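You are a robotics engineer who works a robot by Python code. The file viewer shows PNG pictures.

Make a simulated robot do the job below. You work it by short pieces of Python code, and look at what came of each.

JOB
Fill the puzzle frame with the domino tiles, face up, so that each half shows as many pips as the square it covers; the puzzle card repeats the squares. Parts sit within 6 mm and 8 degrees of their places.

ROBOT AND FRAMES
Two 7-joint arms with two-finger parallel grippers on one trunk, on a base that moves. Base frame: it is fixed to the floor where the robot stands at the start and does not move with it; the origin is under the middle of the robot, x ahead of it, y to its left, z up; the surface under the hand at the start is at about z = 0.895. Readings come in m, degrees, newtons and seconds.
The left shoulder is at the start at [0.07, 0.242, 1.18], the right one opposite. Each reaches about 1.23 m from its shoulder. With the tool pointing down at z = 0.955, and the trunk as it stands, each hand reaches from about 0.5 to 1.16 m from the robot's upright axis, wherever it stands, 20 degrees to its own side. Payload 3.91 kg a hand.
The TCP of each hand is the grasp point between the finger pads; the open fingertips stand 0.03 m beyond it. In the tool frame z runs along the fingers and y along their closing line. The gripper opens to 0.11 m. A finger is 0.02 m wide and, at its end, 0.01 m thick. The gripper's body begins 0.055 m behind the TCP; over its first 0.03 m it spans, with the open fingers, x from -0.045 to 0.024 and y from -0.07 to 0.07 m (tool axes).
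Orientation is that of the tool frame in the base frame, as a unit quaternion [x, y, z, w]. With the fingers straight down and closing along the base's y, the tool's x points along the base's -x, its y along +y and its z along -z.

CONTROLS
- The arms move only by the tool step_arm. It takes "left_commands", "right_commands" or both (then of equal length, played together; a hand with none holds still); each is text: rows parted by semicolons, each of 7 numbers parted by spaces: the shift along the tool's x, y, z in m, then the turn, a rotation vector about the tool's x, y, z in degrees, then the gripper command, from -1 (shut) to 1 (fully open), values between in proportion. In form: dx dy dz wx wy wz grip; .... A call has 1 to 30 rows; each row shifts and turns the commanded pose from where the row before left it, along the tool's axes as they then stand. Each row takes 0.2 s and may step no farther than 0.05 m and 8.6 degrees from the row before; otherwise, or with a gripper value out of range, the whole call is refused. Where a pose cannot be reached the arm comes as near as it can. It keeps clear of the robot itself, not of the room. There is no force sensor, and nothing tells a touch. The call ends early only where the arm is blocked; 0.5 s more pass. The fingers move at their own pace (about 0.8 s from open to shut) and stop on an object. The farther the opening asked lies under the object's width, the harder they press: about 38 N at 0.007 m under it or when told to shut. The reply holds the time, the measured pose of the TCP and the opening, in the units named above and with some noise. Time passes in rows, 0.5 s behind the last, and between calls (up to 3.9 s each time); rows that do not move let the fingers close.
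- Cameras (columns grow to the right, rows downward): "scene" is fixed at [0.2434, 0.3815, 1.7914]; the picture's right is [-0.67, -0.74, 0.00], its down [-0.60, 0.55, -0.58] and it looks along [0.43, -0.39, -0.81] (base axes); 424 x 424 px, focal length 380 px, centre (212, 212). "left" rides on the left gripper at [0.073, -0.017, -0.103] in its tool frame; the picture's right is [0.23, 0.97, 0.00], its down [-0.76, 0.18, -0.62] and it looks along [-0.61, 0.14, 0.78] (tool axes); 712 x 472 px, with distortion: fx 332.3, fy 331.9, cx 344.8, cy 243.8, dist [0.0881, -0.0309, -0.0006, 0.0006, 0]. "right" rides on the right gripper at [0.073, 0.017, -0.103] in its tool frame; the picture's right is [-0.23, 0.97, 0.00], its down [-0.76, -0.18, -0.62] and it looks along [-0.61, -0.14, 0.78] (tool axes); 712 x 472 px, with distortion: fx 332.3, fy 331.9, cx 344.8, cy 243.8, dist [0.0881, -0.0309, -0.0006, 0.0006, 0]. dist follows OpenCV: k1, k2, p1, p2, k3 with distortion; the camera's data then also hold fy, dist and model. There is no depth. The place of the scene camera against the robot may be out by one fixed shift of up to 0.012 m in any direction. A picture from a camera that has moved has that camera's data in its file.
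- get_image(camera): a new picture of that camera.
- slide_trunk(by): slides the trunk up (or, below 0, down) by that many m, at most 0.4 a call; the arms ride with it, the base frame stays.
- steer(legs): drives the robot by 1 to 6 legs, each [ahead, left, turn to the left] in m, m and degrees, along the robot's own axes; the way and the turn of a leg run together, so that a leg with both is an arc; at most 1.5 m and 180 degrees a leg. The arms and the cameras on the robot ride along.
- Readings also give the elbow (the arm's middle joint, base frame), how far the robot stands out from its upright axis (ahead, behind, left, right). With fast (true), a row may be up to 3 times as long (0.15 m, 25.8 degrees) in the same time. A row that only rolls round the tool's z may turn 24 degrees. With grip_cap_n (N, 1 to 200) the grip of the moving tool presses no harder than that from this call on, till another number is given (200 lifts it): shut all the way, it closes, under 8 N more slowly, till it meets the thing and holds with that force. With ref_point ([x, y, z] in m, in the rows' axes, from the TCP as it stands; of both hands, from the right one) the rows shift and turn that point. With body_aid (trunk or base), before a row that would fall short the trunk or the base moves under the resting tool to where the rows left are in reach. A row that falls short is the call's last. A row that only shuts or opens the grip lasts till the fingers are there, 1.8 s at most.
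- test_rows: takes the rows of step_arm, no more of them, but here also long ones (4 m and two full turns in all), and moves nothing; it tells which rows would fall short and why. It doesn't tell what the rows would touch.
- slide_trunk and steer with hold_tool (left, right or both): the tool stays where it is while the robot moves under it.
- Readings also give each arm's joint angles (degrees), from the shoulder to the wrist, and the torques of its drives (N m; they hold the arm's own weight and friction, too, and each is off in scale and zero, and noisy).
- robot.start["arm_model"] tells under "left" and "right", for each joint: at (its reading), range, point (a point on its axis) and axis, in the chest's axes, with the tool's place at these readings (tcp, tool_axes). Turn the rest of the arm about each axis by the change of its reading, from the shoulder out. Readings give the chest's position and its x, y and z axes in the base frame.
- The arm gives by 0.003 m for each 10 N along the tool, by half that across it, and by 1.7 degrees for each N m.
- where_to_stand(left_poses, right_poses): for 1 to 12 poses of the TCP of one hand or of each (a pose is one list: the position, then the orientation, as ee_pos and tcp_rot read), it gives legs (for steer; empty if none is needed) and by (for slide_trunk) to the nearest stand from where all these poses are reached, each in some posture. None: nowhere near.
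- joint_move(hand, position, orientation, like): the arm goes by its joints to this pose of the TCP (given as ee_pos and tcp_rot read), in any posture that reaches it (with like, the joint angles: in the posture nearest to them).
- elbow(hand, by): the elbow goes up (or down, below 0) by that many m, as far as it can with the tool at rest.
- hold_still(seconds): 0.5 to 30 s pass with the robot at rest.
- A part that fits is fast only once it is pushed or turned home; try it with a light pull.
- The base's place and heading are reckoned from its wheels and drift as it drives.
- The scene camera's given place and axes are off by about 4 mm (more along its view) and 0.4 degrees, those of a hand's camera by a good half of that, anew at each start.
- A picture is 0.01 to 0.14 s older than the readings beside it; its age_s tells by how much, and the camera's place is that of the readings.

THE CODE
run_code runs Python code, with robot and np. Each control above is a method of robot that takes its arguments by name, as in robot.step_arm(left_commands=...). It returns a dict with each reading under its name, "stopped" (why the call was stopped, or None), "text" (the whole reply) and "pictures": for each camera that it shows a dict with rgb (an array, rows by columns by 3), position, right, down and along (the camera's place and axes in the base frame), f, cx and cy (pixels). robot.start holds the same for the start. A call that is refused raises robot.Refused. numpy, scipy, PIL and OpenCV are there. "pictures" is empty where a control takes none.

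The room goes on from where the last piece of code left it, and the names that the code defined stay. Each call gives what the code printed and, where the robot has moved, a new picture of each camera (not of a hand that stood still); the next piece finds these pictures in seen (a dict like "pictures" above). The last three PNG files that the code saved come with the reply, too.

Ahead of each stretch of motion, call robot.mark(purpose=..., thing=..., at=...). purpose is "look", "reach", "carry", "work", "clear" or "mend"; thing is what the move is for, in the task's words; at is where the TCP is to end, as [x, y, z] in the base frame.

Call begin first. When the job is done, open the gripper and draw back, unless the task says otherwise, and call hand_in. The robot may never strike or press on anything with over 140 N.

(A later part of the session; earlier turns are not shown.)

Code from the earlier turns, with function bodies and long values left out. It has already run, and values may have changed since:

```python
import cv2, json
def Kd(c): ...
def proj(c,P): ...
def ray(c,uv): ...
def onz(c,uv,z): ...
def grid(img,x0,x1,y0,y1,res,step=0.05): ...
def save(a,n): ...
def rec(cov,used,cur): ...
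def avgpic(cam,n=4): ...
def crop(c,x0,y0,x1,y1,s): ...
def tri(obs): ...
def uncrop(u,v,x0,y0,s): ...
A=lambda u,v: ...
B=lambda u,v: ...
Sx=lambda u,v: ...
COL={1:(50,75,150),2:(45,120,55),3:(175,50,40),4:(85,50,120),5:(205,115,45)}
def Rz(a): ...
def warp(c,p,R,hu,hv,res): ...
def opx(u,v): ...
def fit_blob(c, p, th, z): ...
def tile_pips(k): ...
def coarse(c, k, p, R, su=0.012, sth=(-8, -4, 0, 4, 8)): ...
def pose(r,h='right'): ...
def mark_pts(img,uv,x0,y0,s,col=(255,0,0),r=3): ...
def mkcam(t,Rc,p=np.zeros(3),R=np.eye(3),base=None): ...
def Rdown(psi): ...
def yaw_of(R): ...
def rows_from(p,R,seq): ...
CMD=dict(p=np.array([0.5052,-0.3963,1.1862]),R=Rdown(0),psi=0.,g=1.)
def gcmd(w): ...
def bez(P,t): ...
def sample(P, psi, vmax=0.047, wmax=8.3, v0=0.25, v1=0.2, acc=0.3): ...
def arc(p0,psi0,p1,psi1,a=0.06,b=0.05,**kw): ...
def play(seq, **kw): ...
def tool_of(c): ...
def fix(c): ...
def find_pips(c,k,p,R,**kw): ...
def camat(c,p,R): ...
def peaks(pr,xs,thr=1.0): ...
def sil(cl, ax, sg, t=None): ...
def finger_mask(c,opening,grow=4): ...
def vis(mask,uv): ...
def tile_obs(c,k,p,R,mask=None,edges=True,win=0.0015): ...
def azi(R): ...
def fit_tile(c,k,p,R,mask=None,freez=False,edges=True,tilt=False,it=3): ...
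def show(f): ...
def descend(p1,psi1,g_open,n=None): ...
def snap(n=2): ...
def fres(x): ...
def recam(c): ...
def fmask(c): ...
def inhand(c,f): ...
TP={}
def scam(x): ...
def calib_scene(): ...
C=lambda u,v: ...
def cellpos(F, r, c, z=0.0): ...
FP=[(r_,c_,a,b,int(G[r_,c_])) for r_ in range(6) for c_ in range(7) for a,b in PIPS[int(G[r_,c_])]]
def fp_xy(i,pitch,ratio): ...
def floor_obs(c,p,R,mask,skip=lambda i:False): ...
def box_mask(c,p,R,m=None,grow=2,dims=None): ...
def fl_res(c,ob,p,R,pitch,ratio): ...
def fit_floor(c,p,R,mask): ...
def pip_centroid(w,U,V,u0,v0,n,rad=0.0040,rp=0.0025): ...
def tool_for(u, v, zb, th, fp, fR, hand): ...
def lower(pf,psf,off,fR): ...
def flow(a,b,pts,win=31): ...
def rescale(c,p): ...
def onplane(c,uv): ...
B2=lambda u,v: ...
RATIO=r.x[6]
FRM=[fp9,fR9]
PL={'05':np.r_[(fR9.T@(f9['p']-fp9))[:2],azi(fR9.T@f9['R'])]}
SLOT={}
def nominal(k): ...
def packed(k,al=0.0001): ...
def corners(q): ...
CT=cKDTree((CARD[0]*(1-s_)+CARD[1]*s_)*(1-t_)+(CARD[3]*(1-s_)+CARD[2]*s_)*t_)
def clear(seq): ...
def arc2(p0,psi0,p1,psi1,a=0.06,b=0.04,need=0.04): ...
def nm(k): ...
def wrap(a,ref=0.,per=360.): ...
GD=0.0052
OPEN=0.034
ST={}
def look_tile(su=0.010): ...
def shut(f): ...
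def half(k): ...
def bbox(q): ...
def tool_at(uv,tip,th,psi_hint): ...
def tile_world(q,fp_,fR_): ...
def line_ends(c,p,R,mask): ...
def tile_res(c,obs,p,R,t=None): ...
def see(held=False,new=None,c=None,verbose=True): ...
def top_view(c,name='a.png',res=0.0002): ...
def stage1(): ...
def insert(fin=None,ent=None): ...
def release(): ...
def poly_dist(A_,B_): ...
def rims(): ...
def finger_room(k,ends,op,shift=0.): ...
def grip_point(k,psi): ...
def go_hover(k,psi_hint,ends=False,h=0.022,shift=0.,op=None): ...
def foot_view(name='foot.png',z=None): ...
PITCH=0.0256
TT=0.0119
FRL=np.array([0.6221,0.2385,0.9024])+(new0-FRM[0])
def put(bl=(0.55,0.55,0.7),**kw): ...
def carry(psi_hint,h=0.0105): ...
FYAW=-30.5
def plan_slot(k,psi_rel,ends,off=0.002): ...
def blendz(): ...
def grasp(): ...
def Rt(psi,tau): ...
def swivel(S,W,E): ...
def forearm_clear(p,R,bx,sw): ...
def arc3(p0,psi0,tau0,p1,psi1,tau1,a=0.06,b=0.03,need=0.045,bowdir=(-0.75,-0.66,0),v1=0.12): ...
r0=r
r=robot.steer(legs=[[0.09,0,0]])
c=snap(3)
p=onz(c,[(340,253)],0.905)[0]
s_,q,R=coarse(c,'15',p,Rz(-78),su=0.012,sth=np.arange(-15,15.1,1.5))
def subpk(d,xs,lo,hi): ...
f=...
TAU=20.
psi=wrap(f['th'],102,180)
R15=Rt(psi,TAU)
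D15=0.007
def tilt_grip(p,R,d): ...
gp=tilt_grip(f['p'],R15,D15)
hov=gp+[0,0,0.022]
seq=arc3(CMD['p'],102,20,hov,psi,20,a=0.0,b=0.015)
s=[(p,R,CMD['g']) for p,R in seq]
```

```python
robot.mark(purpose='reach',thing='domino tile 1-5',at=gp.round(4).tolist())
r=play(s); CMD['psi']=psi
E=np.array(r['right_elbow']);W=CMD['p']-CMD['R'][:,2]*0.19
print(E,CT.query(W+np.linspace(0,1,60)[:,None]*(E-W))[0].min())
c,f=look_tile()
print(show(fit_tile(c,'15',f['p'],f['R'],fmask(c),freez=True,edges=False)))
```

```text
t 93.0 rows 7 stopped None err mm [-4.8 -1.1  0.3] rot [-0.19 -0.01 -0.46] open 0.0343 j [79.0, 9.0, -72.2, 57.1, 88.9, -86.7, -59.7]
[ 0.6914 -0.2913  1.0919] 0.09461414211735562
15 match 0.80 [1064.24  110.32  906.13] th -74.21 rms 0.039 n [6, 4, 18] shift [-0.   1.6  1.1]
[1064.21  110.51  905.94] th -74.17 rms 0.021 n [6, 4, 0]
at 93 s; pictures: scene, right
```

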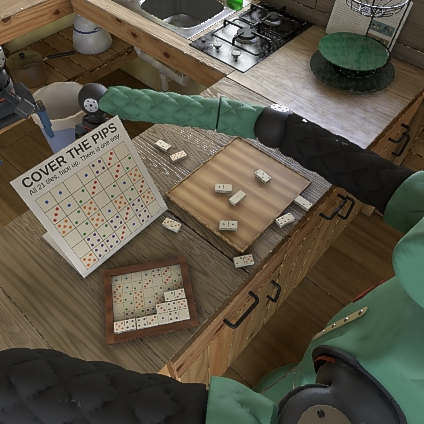

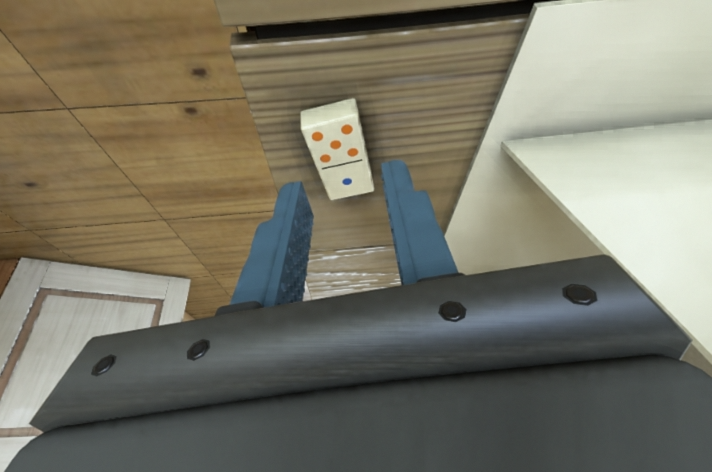

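```python
p=np.array([1.0642,0.1105,0.9058]); psi=wrap(-74.2,102,180); R15=Rt(psi,TAU); gp=tilt_grip(p,R15,D15); p0_=CMD['p']
play([(p0_+(gp-p0_)*np.array([sh,sh,sz]),R15,CMD['g']) for sh,sz in((0.7,0.3),(1,0.68),(1,0.93),(1,1))]); CMD['psi']=psi
c=snap(2); f=fit_tile(c,'15',p,Rz(-74.2),fmask(c),freez=True,edges=False); print(show(f))
low=c['tp']+c['tR']@np.array([0.01,0,0.03]); d=f['p'][2]-low[2]; h=inhand(c,f); print('depth',d,h[0]*1000)
if 0.0055<d<0.0088 and abs(h[0][1])<0.002:
    r=play([(CMD['p'],R15,gcmd(0.018))],grip_cap_n=12)
    c=snap(2); f=fit_tile(c,'15',f['p'],f['R'],fmask(c),freez=True,edges=False); ST['hand']=inhand(c,f); print(show(f),ST['hand'][0]*1000)
save(crop(c,260,110,460,280,6),'a.png')
```

```text
t 94.0 rows 4 stopped None err mm [-4.6 -0.7 -0. ] rot [-0.19 -0.01 -0.44] open 0.0343 j [78.4, 8.9, -73.5, 56.7, 89.2, -85.1, -60.2]
[1064.54  110.72  906.73] th -74.11 rms 0.018 n [6, 4, 0]
depth 0.007934077130803407 [ 0.10942959 -0.38463181 25.1566047 ]
t 95.3 rows 1 stopped None err mm [-4.3 -0.8  0.4] rot [-0.19 -0.01 -0.44] open 0.0247 j [78.4, 8.9, -73.5, 56.7, 89.2, -85.2, -60.3]
[1064.25  110.49  906.22] th -74.18 rms 0.022 n [6, 4, 0] [ 0.41868617 -0.0503042  25.59088143]
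at 95 s; pictures: scene, right, a.png
```

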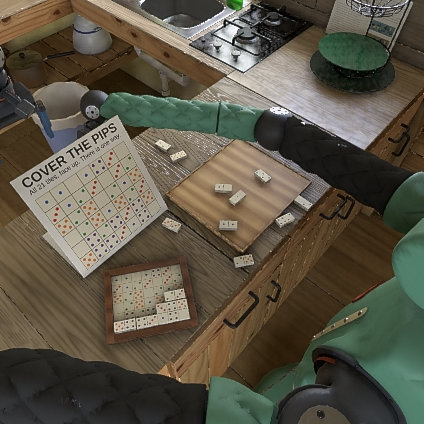

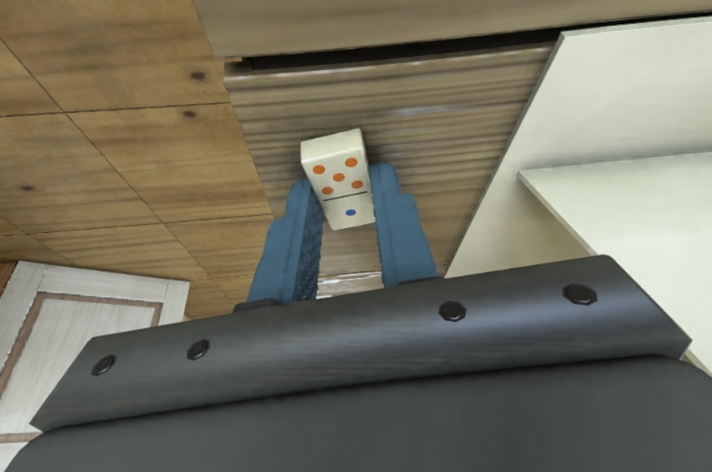

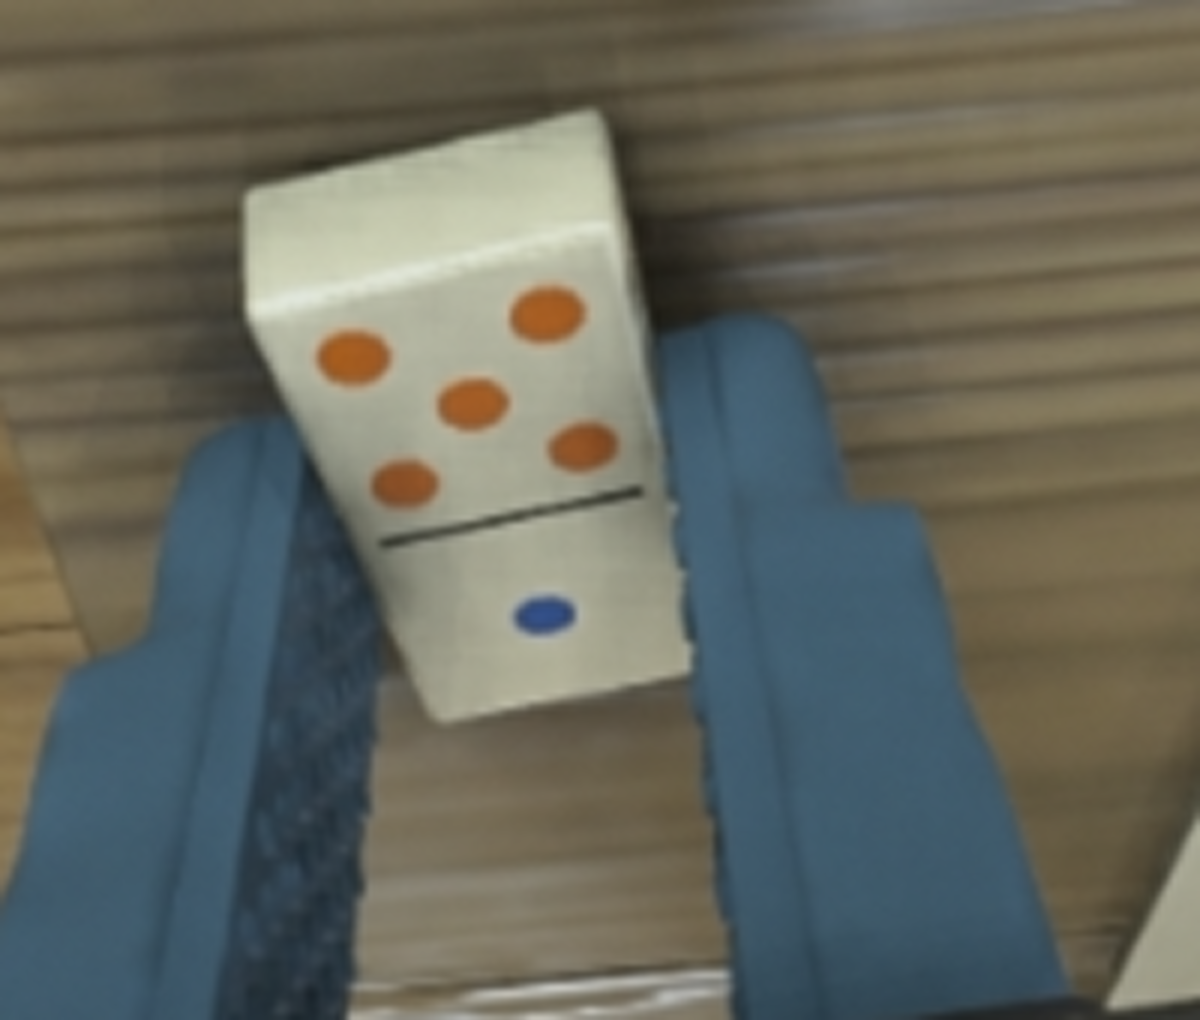

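```python
from scipy.interpolate import CubicSpline
TAUc=20.
def Rdown(psi): return Rt(psi,TAUc)
def depth_now():
    R=Rdown(0); return (R@ST['hand'][0])[2]-(R@np.array([0.01,0,0.03]))[2]
def tool_at(uv,tip,th,psi_hint):
    fp_,fR_=FRM; hand=ST['hand']; per=180 if ST['k'][0]==ST['k'][1] else 360
    rel=azi(Rdown(0)@hand[1]); psi=wrap(azi(fR_)+th-rel,psi_hint,per)
    return fp_+fR_@np.array([uv[0],uv[1],tip+depth_now()])-Rdown(psi)@hand[0],psi
print(depth_now())
FRM[0]=FRL.copy(); FRM[1]=Rz(FYAW)
ent,fin,tip=plan_slot('15',90,False)
pe,pse=tool_at(ent,TT+0.016,SLOT['15']['th'],59.5); print(pe,pse)
p0_=CMD['p']
via=np.array([p0_,p0_+[0,-0.008,0.022],[1.04,-0.005,0.975],[0.90,-0.07,0.985],[0.73,0.02,0.985],pe+[0.012,-0.017,0.016],pe])
d=np.r_[0,np.cumsum(np.linalg.norm(np.diff(via,axis=0),axis=1)**0.7)]; t=np.linspace(0,1,500); Pd=CubicSpline(d/d[-1],via,bc_type='natural')(t)
h=np.clip((t-0.15)/0.8,0,1); P,ps=sample(Pd,CMD['psi']+(pse-CMD['psi'])*(3*h**2-2*h**3),v0=0.2,v1=0.12,acc=0.25)
print(len(P),clear(zip(P,ps)),min(forearm_clear(p,Rdown(a),0.09,-15)[1] for p,a in zip(P,ps)),P[:,2].min(),P[:,0].max()); print(P.round(3))
s=[(p,Rdown(a),CMD['g']) for p,a in zip(P,ps)]
print(robot.test_rows(right_commands=rows_from(CMD['p'],CMD['R'],s))['text'])
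```

```text
0.007420218510797442
slot 15 free range u 13.65 64.3 v -64.6 64.6 entry [ 15.65 -62.5 ] end [ 11.05 -64.5 ] tip 0.012900000000000002
[0.59987018 0.17011555 0.96126852] 59.48250738469167
19 0.035379038406081253 0.096 0.939358350938362 1.0666126232155455
[[ 1.067  0.101  0.939]
 [ 1.066  0.09   0.956]
 [ 1.063  0.061  0.968]
 [ 1.052  0.019  0.973]
 [ 1.029 -0.02   0.976]
 [ 0.994 -0.048  0.98 ]
 [ 0.952 -0.065  0.983]
 [ 0.907 -0.07   0.985]
 [ 0.862 -0.064  0.985]
 [ 0.82  -0.047  0.985]
 [ 0.781 -0.023  0.984]
 [ 0.746  0.006  0.985]
 [ 0.712  0.037  0.986]
 [ 0.681  0.07   0.987]
 [ 0.651  0.104  0.988]
 [ 0.626  0.135  0.984]
 [ 0.61   0.156  0.975]
 [ 0.602  0.167  0.965]
 [ 0.6    0.17   0.961]]
every row is in reach
at 95 s; pictures: scene
```

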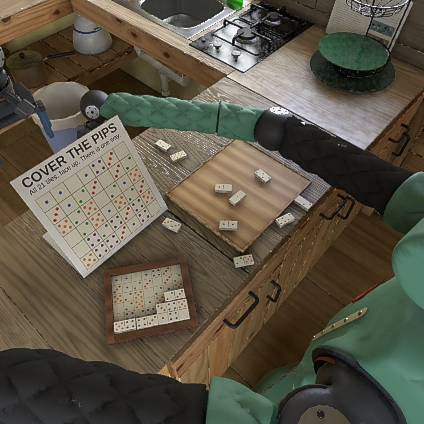

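```python
via[3]=[0.90,-0.09,0.985]; via[2]=[1.045,-0.015,0.975]; via[4]=[0.725,0.01,0.985]
d=np.r_[0,np.cumsum(np.linalg.norm(np.diff(via,axis=0),axis=1)**0.7)]; Pd=CubicSpline(d/d[-1],via,bc_type='natural')(t)
P,ps=sample(Pd,CMD['psi']+(pse-CMD['psi'])*(3*h**2-2*h**3),v0=0.2,v1=0.12,acc=0.25); print(clear(zip(P,ps)))
robot.mark(purpose='carry',thing='domino tile 1-5',at=tool_at(fin,tip,SLOT['15']['th'],59.5)[0].round(4).tolist())
r=play([(p,a,CMD['g']) for p,a in zip(P,ps)])
c=snap(2); top_view(c)
```

```text
0.04900684800171043
t 99.7 rows 20 stopped None err mm [-3.8  4.   2.4] rot [-0.16  0.01  0.04] open 0.0246 j [73.0, 16.2, -79.8, 126.9, 64.5, -90.5, 46.5]
at 100 s; pictures: scene, right, a.png
```

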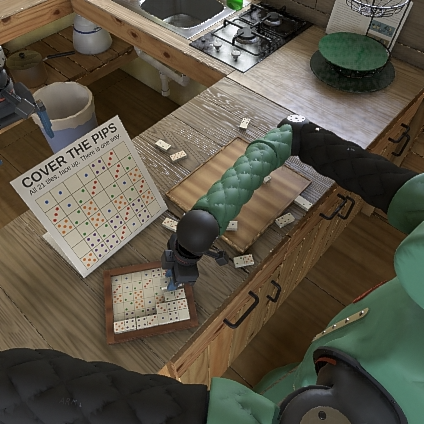

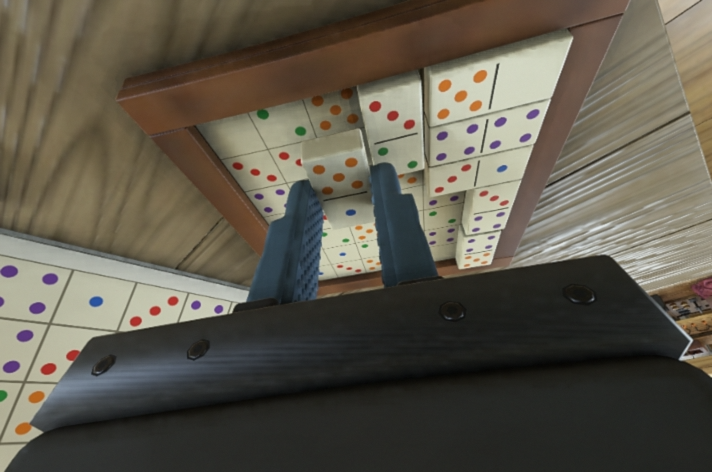

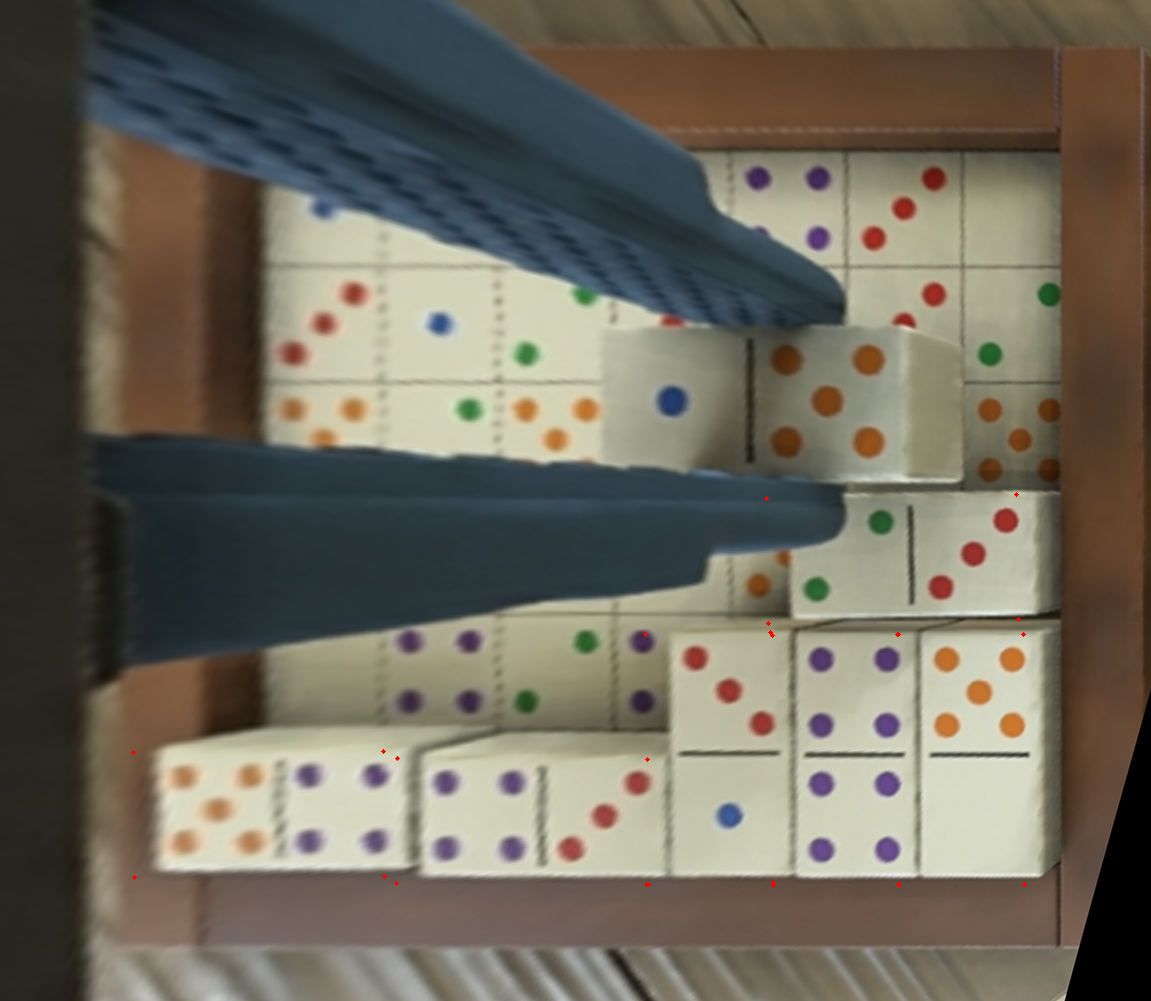

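```python
FRM[0]=FRM[0]+FRM[1]@np.array([0.0011,-0.0043,0])
see(held=True,c=c); top_view(c)
hp=c['tp']+c['tR']@ST['hand'][0]; hR=c['tR']@ST['hand'][1]
ft=fit_tile(c,'15',hp,hR,fmask(c),freez=True,edges=False,tilt=True); print(show(ft),np.degrees(ft['R'][:2,2]))
```

```text
held [604.17 177.31 937.08] th -120.50 rms 0.018 n [5, 4, 0] slip [0.01 0.02 0.  ] 0.0
frame [621.51 236.21 901.1 ] -30.52 moved [ 0.35  1.38 -0.65  0.05 -0.03 -0.02] floor pips 25 rim 0 rms 0.031
   13 from packed [ 0.17 -0.16] yaw 0.31 change [ 0.1  -0.2  -0.36] n 9 rms 0.028
held from packed [3.92 5.  ] yaw 0.02 fingertips over floor 32.04
[604.2  177.35 937.03] th -120.52 rms 0.016 n [5, 4, 0] [-0.04107893  0.05765078]
at 100 s; pictures: a.png
```

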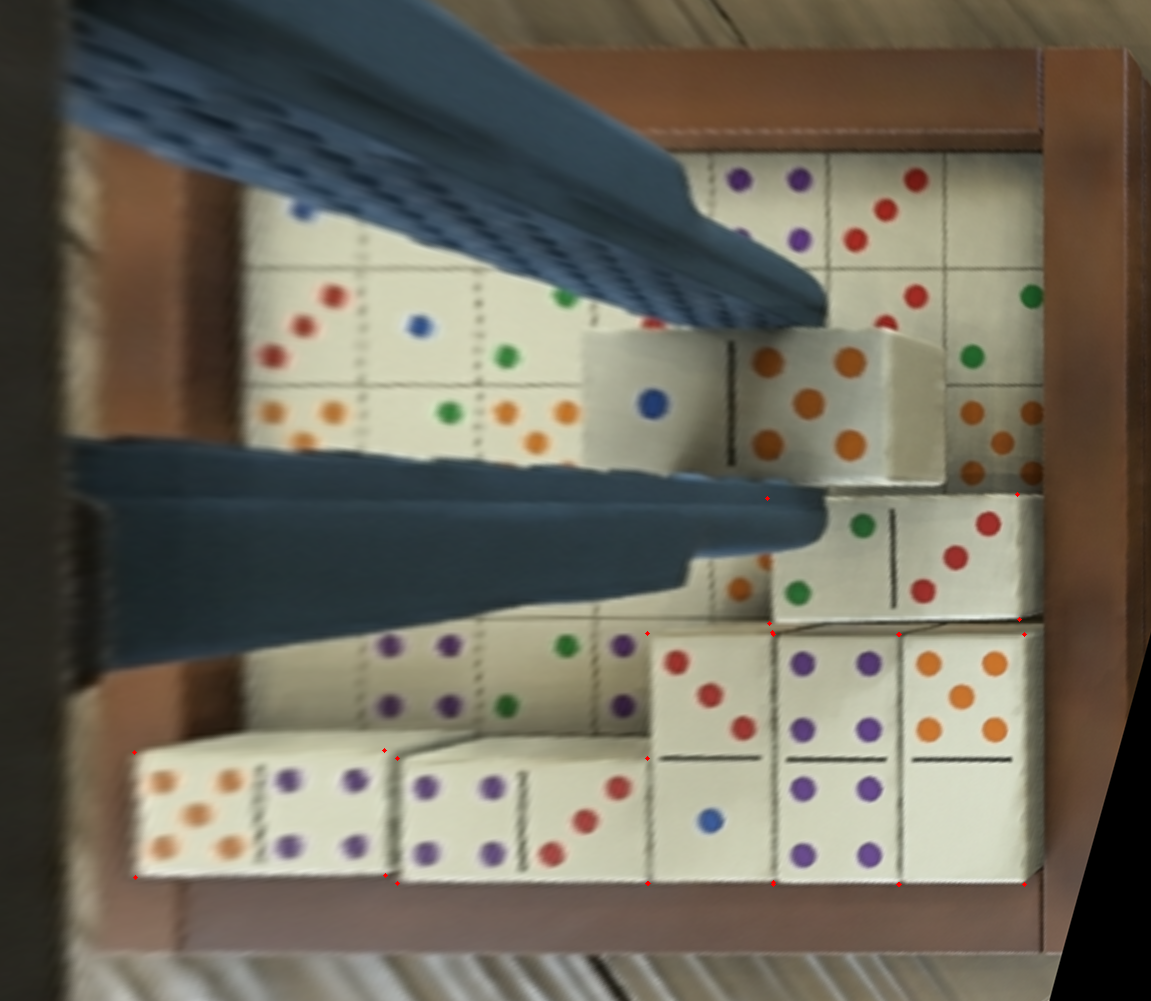

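```python
def tip_h(c): return (FRM[1].T@(c['tp']+c['tR']@np.array([0.01 if TAUc else 0,0,0.03])-FRM[0]))[2]
def insert(fin=None,ent=None,tip=None):
    k=ST['k']; e_,f_,t_=plan_slot(k,CMD['psi']-azi(FRM[1]),ST['ends'])
    fin=f_ if fin is None else np.array(fin); ent=e_ if ent is None else np.array(ent); tip=tip or t_
    pe,psi=tool_at(ent,tip,SLOT[k]['th'],CMD['psi']); pf,_=tool_at(fin,tip,SLOT[k]['th'],CMD['psi']); dz=CMD['p'][2]-pf[2]; up=np.array([0,0,dz])
    seq=[(pe+up*0.55,psi,CMD['g'])] if dz<0.008 else [(pe+up*0.72,psi,CMD['g']),(pe+up*0.35,psi,CMD['g'])]
    seq+=[(pe+up*0.08,psi,CMD['g']),((pe+pf)/2,psi,CMD['g']),(pf,psi,CMD['g'])]
    play(seq); ST['fin']=fin; ST['tip']=tip
    c=see(held=True); q=ST['q']; h=tip_h(c); print('tip',round(h*1000,2))
    return np.abs(q[:2]-fin).max()<0.0019 and abs(h-tip)<0.0016 and abs(wrap(q[2],0,90))<1.5
FRL=np.array([0.6218,0.2370,0.9015]); FRM[0]=(FRM[0]+FRL)/2
ok=insert(fin=(0.0113,-0.0628),ent=(0.0158,-0.0615)); print(ok)
save(crop(ST['c'],210,50,490,270,4),'rel.png')
```

```text
slot 15 free range u 13.77 64.3 v -64.6 64.6 entry [ 15.77 -62.5 ] end [ 11.05 -64.5 ] tip 0.012900000000000002
t 101.0 rows 5 stopped None err mm [-1.1  3.6  1.2] rot [-0.28  0.11 -0.35] open 0.0246 j [71.9, 16.3, -80.9, 127.2, 62.8, -90.1, 47.1]
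held [599.48 176.75 921.55] th -120.52 rms 0.020 n [5, 4, 0] slip [-0. -0.  0.] 0.0
frame [620.62 236.59 901.42] -30.1 moved [-1.04 -0.02  0.12  0.   -0.02  0.42] floor pips 18 rim 0 rms 0.049
   23 from packed [0.74 0.85] yaw -0.3 change [-1.68 -0.09 -1.22] n 5 rms 0.020
held from packed [0.68 2.16] yaw -0.42 fingertips over floor 16.21
tip 12.8
True
at 101 s; pictures: scene, right, rel.png
```

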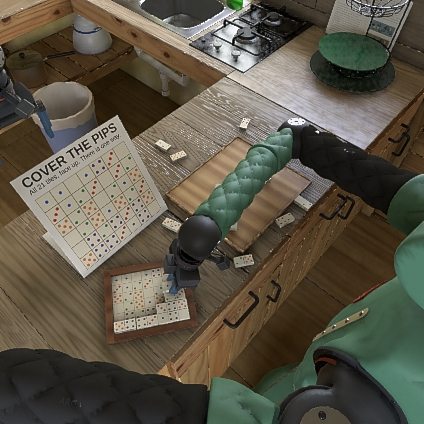

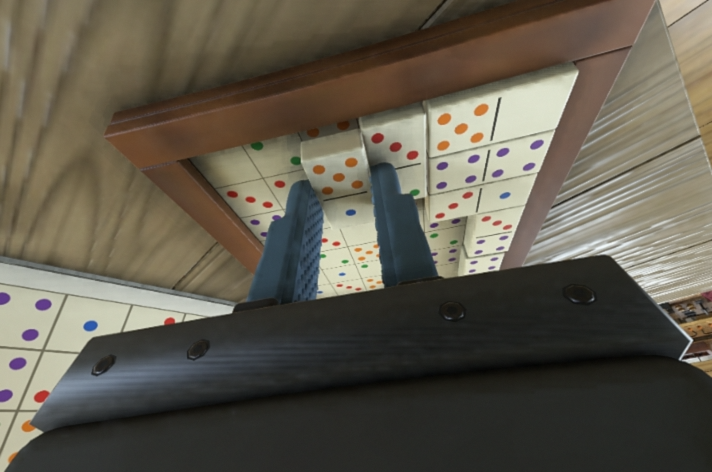

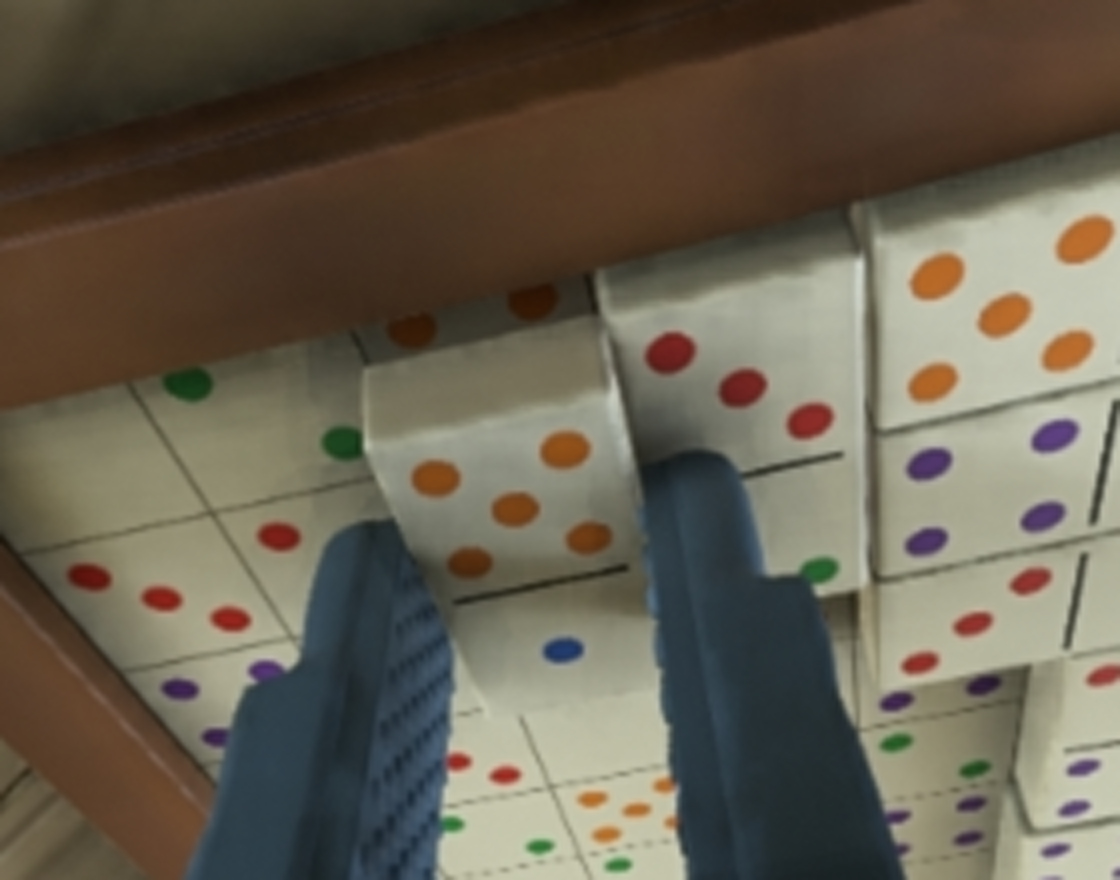

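```python
a=FRM[0].copy(); c=release(); FRL[:]=(np.array([0.62151,0.23621,0.9011])+a+FRM[0])/3; print(FRL)
```

```text
t 101.6 rows 1 stopped None err mm [-0.8  3.5  1.1] rot [ 0.08 -0.07 -0.35] open 0.034 j [71.8, 16.4, -80.9, 127.3, 62.4, -89.9, 47.1]
frame [619.86 236.65 901.  ] -30.16 moved [-0.76  0.06 -0.42 -0.32  0.26 -0.06] floor pips 22 rim 0 rms 0.043
   13 from packed [-0.11 -0.25] yaw 0.0 change [-0.34  0.09 -0.34] n 8 rms 0.019
   23 from packed [-0.12  1.02] yaw -0.18 change [-0.86  0.16  0.12] n 5 rms 0.017
   15 from packed [0.71 2.48] yaw 0.53 change [0.03 0.32 0.95] n 11 rms 0.025
free fit: top over floor 11.58 tilt [-0.1 -0.3] [6, 4, 0]
[0.62066118 0.23648238 0.90117402]
at 102 s; pictures: scene, right, rel.png
```

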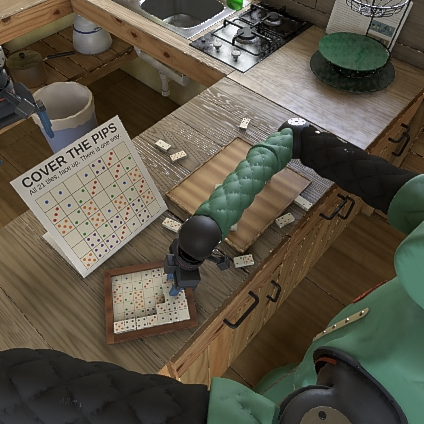

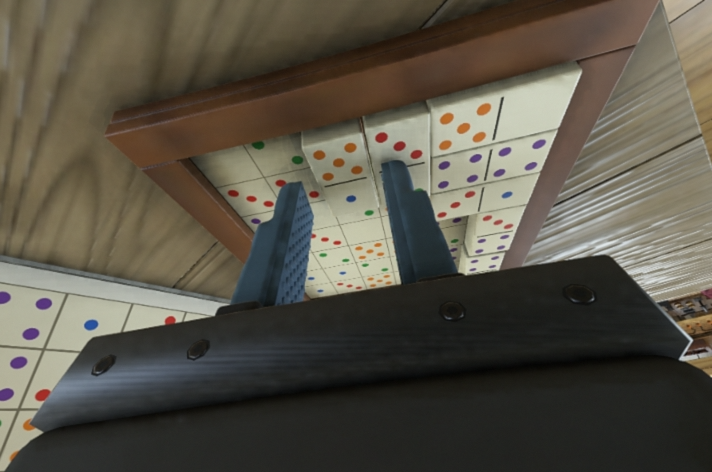

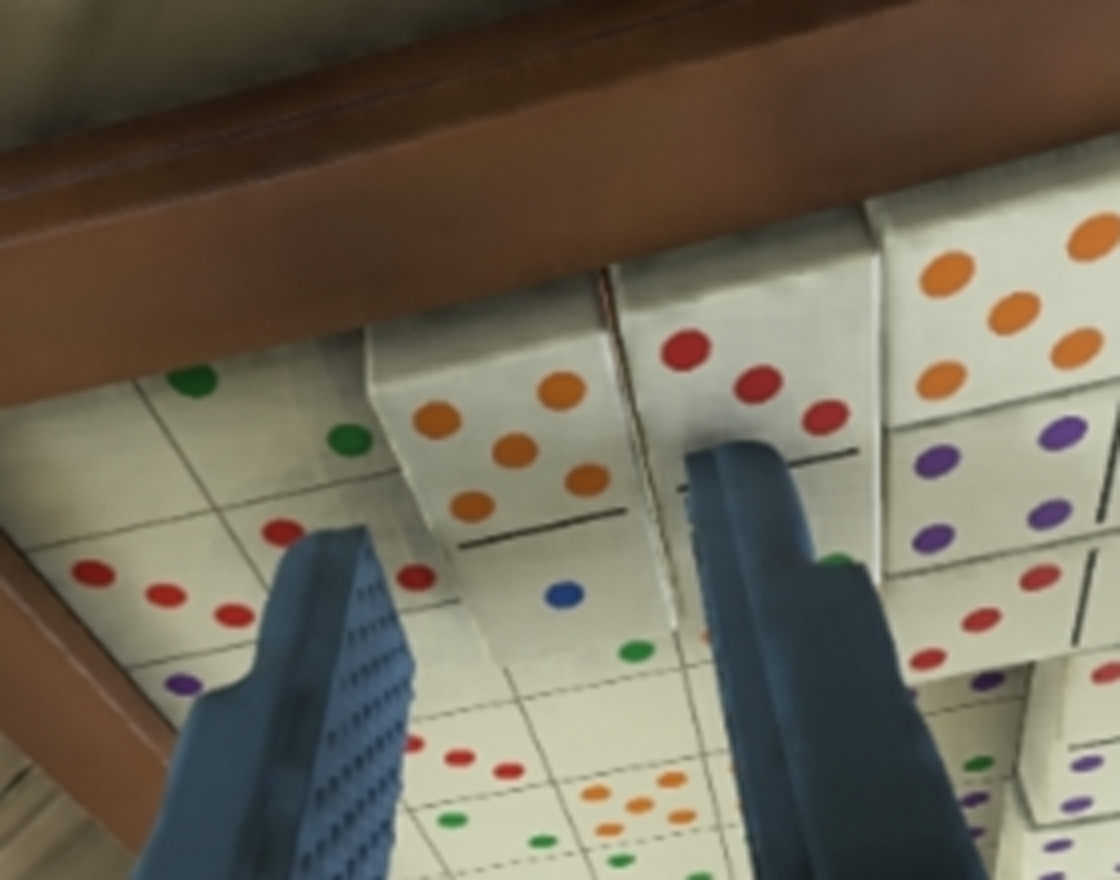

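```python
for s in(0,-0.004,-0.008,-0.012): print('25',s,finger_room('25',False,0.032,s))
for s in(-0.004,-0.002,0,0.002,0.004): print('24',s,finger_room('24',True,0.057,s),finger_room('24',False,0.031,s*3))
def tst(items):
    seq=[]
    for p,a in items: seq.append((np.array(p),Rt(a,0),CMD['g']))
    print(robot.test_rows(right_commands=rows_from(CMD['p'],CMD['R'],seq))['text'])
T=lambda k,dz=0.025:TP[k][0]+[0,0,dz]
Fp=lambda k:FRL+Rz(FYAW)@np.r_[packed(k),0.043]
tst([(T('25',0.05),60),(T('25'),60),(Fp('25'),-30),(T('14'),61),(Fp('14'),150),(T('24',0.05),-12),(T('24'),-12),(Fp('24'),-30)])
tst([(T('02',0.05),3),(T('02'),3),(Fp('02'),-30),(T('03'),-7),(Fp('03'),150),(T('04'),-62),(Fp('04'),-30)])
```

```text
25 0 7.825026984947132e-05
25 -0.004 7.825026984945324e-05
25 -0.008 7.825026984943324e-05
25 -0.012 0.0031191510741133085
24 -0.004 -1 -1
24 -0.002 0.0011782551248203817 -1
24 0 0.003089246211436707 -1
24 0.002 0.00500023729805304 -1
24 0.004 0.006911228384669369 -1
right hand would fall short: row 6, 7 (row 6: joint 4 at its end (1 is at the shoulder); short by 0.025 m and 9.0 degrees; another posture of the arm reaches the last pose; with body_aid the robot looks for a place from which the rows are in reach)
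right hand would fall short: row 1, 2, 6, 7 (row 1: joint 4 at its end (1 is at the shoulder); short by 0.123 m and 16.0 degrees; another posture of the arm reaches the last pose; with body_aid the robot looks for a place from which the rows are in reach)
at 102 s; pictures: scene
```

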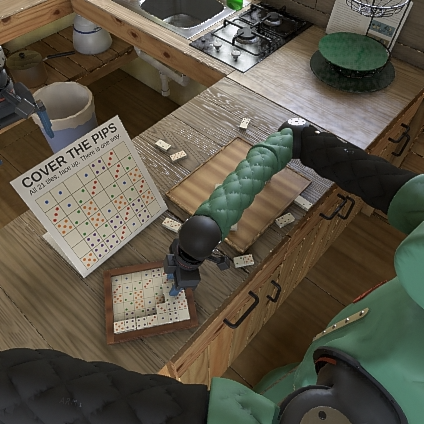

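```python
k='25'; psi=wrap(TP[k][1]+90,150,180)
ST.clear(); ST.update(k=k,ends=True,open=0.060,shift=0.)
gp=grip_point(k,psi); robot.mark(purpose='reach',thing=nm(k),at=gp.round(4).tolist())
seq=arc3(CMD['p'],CMD['psi'],20,gp+[0.09,0,GD+0.026],psi,0,a=0.06,b=0.02)
r=play([(p,R,CMD['g'] if i<2 else gcmd(0.060)) for i,(p,R) in enumerate(seq)]); CMD['psi']=psi; TAUc=0.
r=robot.steer(legs=[[-0.09,0,0]]); print(r['stopped'],r['robot x, y, heading'],r['right_ee_pos'],r['right_tcp_rot'],r['right_joint angles'])
CMD['p']=CMD['p']+np.array([-0.09,0,0]); print((np.array(r['right_ee_pos'])-CMD['p'])*1000)
c,f=look_tile(); foot_view()
```

```text
bow 0.0 card clearance 0.151
t 105.1 rows 15 stopped None err mm [-5.   1.9  1.3] rot [-0.03 -0.11 -0.32] open 0.0603 j [79.9, 32.7, -83.0, 130.0, 83.8, -96.7, -53.3]
None [-0.0029, -0.0018, -0.2] [0.5269, -0.0048, 0.9655] [0.965, -0.262, 0.003, 0.0] [80.0, 32.7, -83.0, 130.1, 83.8, -96.7, -53.1]
[-8.31401783  2.31156457  4.5       ]
25 match 0.90 [540.5   -9.18 902.94] th -119.90 rms 0.032 n [7, 4, 18] shift [ 5.3 -2.1 -2.1]
at 107 s; pictures: scene, right, left, foot.png
```

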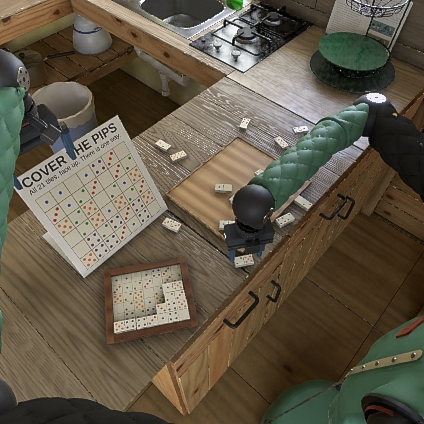

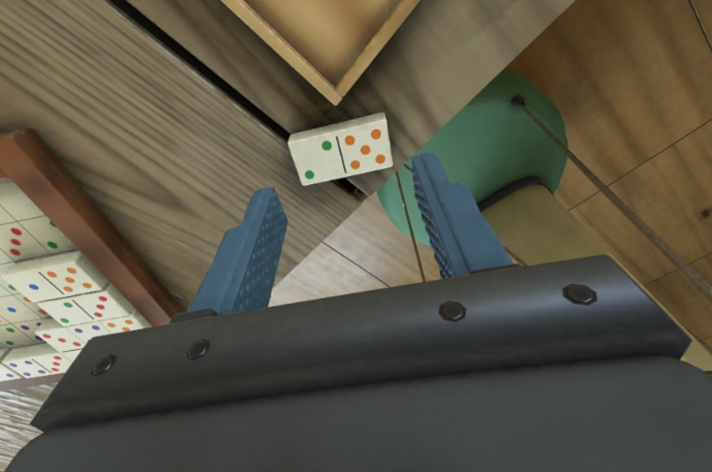

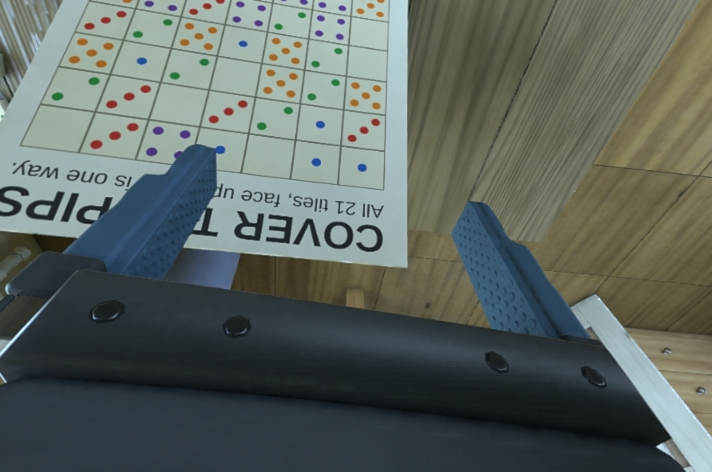

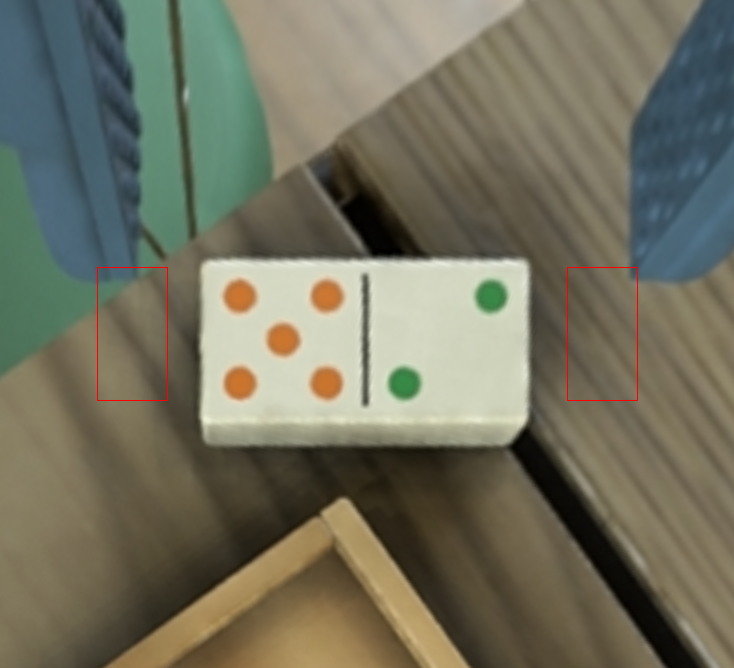

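```python
sh=np.array([0.0048,-0.002,-0.0021]); CMD['p']=CMD['p']-sh; TP['25']=(TP['25'][0]-sh,TP['25'][1])
FRL[:]=[0.6222,0.2386,0.9015]
def coarse_frame(c,held=True):
    fp_,fR_=FRM; m0=fmask(c)
    if held: m0=box_mask(c,c['tp']+c['tR']@ST['hand'][0],c['tR']@ST['hand'][1],m0)
    m=m0.copy()
    for q in PL.values(): m=box_mask(c,*tile_world(q,fp_,fR_),m)
    pts=[];ns=[]
    for i in range(len(FP)):
        P=fp_+fR_@np.r_[fp_xy(i,PITCH,RATIO),0]
        if vis(m,proj(c,P)): pts.append(P);ns.append(FP[i][4])
    for k,q in PL.items():
        p_,R_=tile_world(q,fp_,fR_)
        for a,b,n in tile_pips(k):
            P=p_+R_@np.array([a,b,0])
            if vis(m0,proj(c,P)): pts.append(P);ns.append(n)
    pts=np.array(pts);col=np.array([COL[n] for n in ns],float); col/=np.linalg.norm(col,axis=1,keepdims=True)
    img=cv2.GaussianBlur(np.asarray(c['rgb'],np.float32),(0,0),2); best=None
    for du in np.arange(-8,8.1,0.5):
        for dv in np.arange(-8,8.1,0.5):
            d=fR_@np.array([du,dv,0])*1e-3; uv=np.clip(proj(c,pts+d),0,[711,471]).round().astype(int); v=img[uv[:,1],uv[:,0]]; v=v/np.linalg.norm(v,axis=1,keepdims=True)
            e=np.linalg.norm(v-col,axis=1).mean()
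            if best is None or e<best[0]: best=(e,d)
    print('coarse',(best[1]*1000).round(1),round(best[0],3),len(pts)); FRM[0]=FRM[0]+best[1]
def carry(psi_hint,h=0.0105):
    FRM[0]=FRL.copy(); FRM[1]=Rz(FYAW)
    k=ST['k']; ent,fin,tip=plan_slot(k,psi_hint-azi(FRM[1]),ST['ends'])
    p,psi=tool_at(ent,TT+0.001+h,SLOT[k]['th'],psi_hint); assert abs(psi-psi_hint)<20,psi
    robot.mark(purpose='carry',thing=nm(k),at=tool_at(fin,tip,SLOT[k]['th'],psi_hint)[0].round(4).tolist())
    P,ps=arc2(CMD['p'],CMD['psi'],p,psi,a=0.075,b=0.045)
    r=play([(q,a,CMD['g']) for q,a in zip(P,ps)])
    c=snap(2); coarse_frame(c); return see(held=True,c=c)
if grasp(): c=carry(59.5,h=0.013); top_view(c)
```

```text
t 107.9 rows 4 stopped None err mm [-0.9 -0.4  0.6] rot [ 0.    0.   -0.48] open 0.0603 j [77.8, 33.1, -84.8, 129.2, 80.4, -95.3, -54.5]
before closing [532.84  -7.14 906.34] th -119.62 rms 0.037 n [7, 4, 18] [-2.5   1.4  23.63]
t 109.4 rows 1 stopped None err mm [-1.3 -0.9  0.5] rot [ 0.11 -0.03 -0.48] open 0.0494 j [77.7, 33.2, -84.8, 129.3, 80.3, -95.2, -54.5]
in hand [533.18  -5.74 906.65] th -119.81 rms 0.038 n [7, 4, 12] [-2.910e+00  1.000e-02  2.332e+01]
slot 25 free range u -1.81 51.8 v -24.41 77.1 entry [  0.5  -22.41] end [ -1.5  -26.85] tip 0.012900000000000002
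bow 0.0 card clearance 0.141
t 112.9 rows 15 stopped None err mm [ 0.  -0.6 -0.7] rot [-0.26 -0.01 -0.23] open 0.0494 j [79.1, 8.0, -82.0, 104.1, 80.3, -98.7, 35.3]
coarse [-4.6  2.1  0. ] 0.098 59
held [611.24 219.   934.08] th 149.54 rms 0.025 n [7, 4, 0] slip [-0.02 -0.03  0.  ] 0.04
frame [617.22 240.27 902.92] -30.21 moved [-0.41 -0.44  1.42  0.01  0.06  0.29] floor pips 25 rim 0 rms 0.021
held from packed [6.99 5.45] yaw -0.26 fingertips over floor 24.48
at 113 s; pictures: scene, right, left, a.png
```

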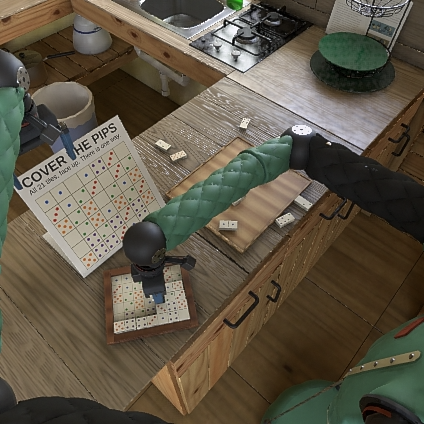

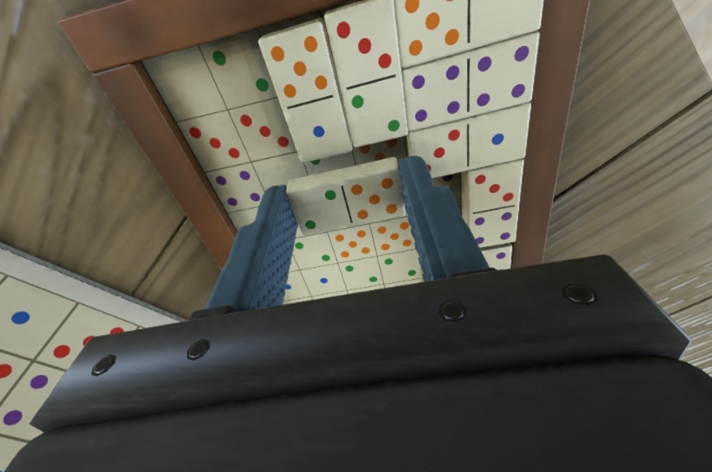

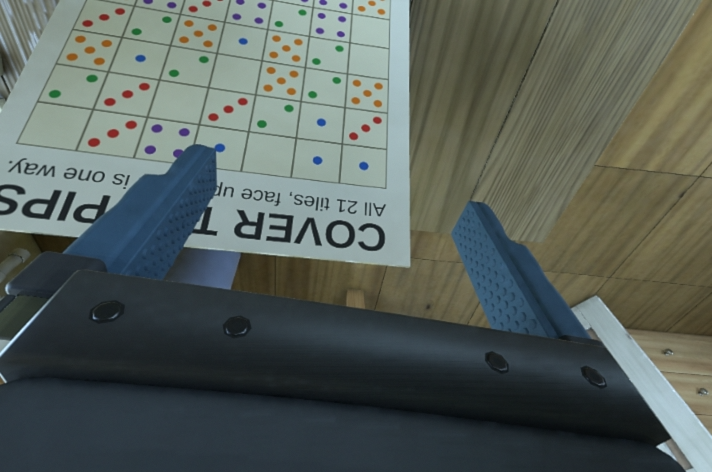

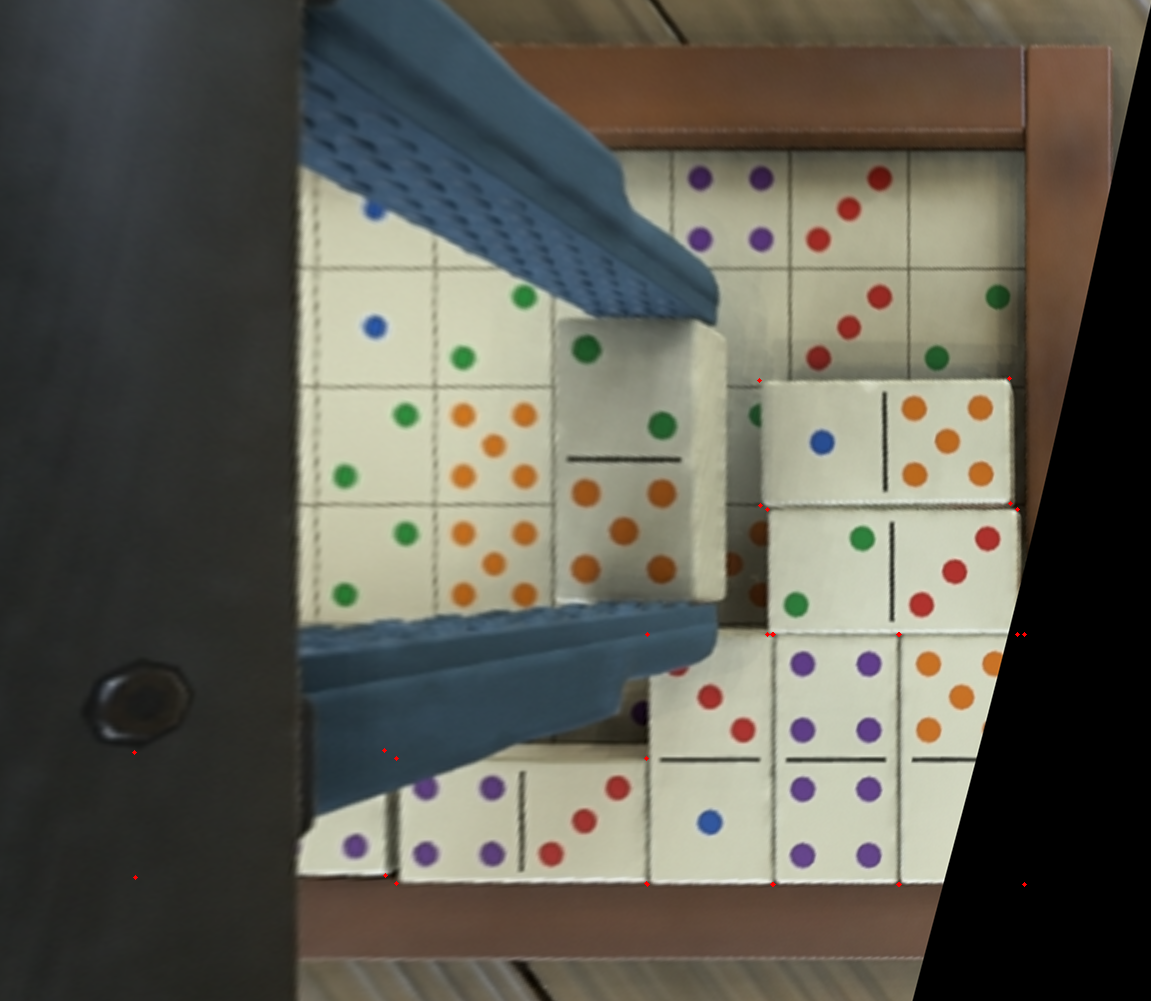

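```python
sh=np.array([-0.0043,0.0014,0.001]); CMD['p']=CMD['p']-sh; FRM[0]=FRM[0]-sh; FRL[:]=[0.6220,0.2387,0.9016]; FYAW=-30.35
if put(bl=(0.35,0.35,0.5)): c,f=go_hover('14',61)
```

```text
slot 25 free range u -1.85 51.8 v -24.29 77.1 entry [  0.5  -22.29] end [ -1.5  -26.85] tip 0.012900000000000002
t 114.1 rows 5 stopped None err mm [-3.   1.3  0. ] rot [-0.16  0.04 -0.49] open 0.0494 j [78.2, 8.3, -82.6, 105.1, 79.4, -98.2, 36.1]
held [606.91 216.36 921.35] th 149.76 rms 0.022 n [7, 4, 0] slip [ 0. -0.  0.] -0.03
frame [621.06 239.59 901.75] -29.89 moved [-0.63  0.78 -0.01 -0.13  0.02  0.31] floor pips 23 rim 0 rms 0.030
   13 from packed [-0.17 -0.38] yaw 0.15 change [-0.01 -0.31  0.13] n 7 rms 0.017
   23 from packed [-0.09  0.08] yaw -0.27 change [ 0.11 -1.11 -0.24] n 10 rms 0.023
   15 from packed [ 0.21 -0.07] yaw -0.36 change [-0.45 -2.66 -0.89] n 11 rms 0.024
held from packed [ 0.8 -0.4] yaw -0.35 fingertips over floor 12.84
tip 12.84
t 114.7 rows 1 stopped None err mm [-3.9  0.4 -0.3] rot [ 0.1   0.06 -0.74] open 0.0606 j [78.2, 8.3, -82.6, 105.1, 79.5, -98.3, 36.1]
frame [621.8  239.66 901.84] -29.87 moved [ 0.74  0.08  0.09 -0.02 -0.15  0.03] floor pips 25 rim 0 rms 0.022
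   25 from packed [0.74 0.09] yaw -0.44 change [-0.06  0.49 -0.09] n 12 rms 0.030
free fit: top over floor 12.28 tilt [-0.   0.2] [7, 4, 0]
bow 0.0 card clearance 0.134
t 119.8 rows 20 stopped None err mm [-8.1 -1.5  1.6] rot [-0.2  -0.12 -0.66] open 0.0351 j [74.5, 68.7, -73.3, 100.1, 84.3, -92.7, -30.2]
14 match 0.92 [ 764.68 -513.21  903.74] th 62.08 rms 0.023 n [5, 4, 18] shift [ 4.5  2.  -1.3]
at 120 s; pictures: scene, right, rel.png
```

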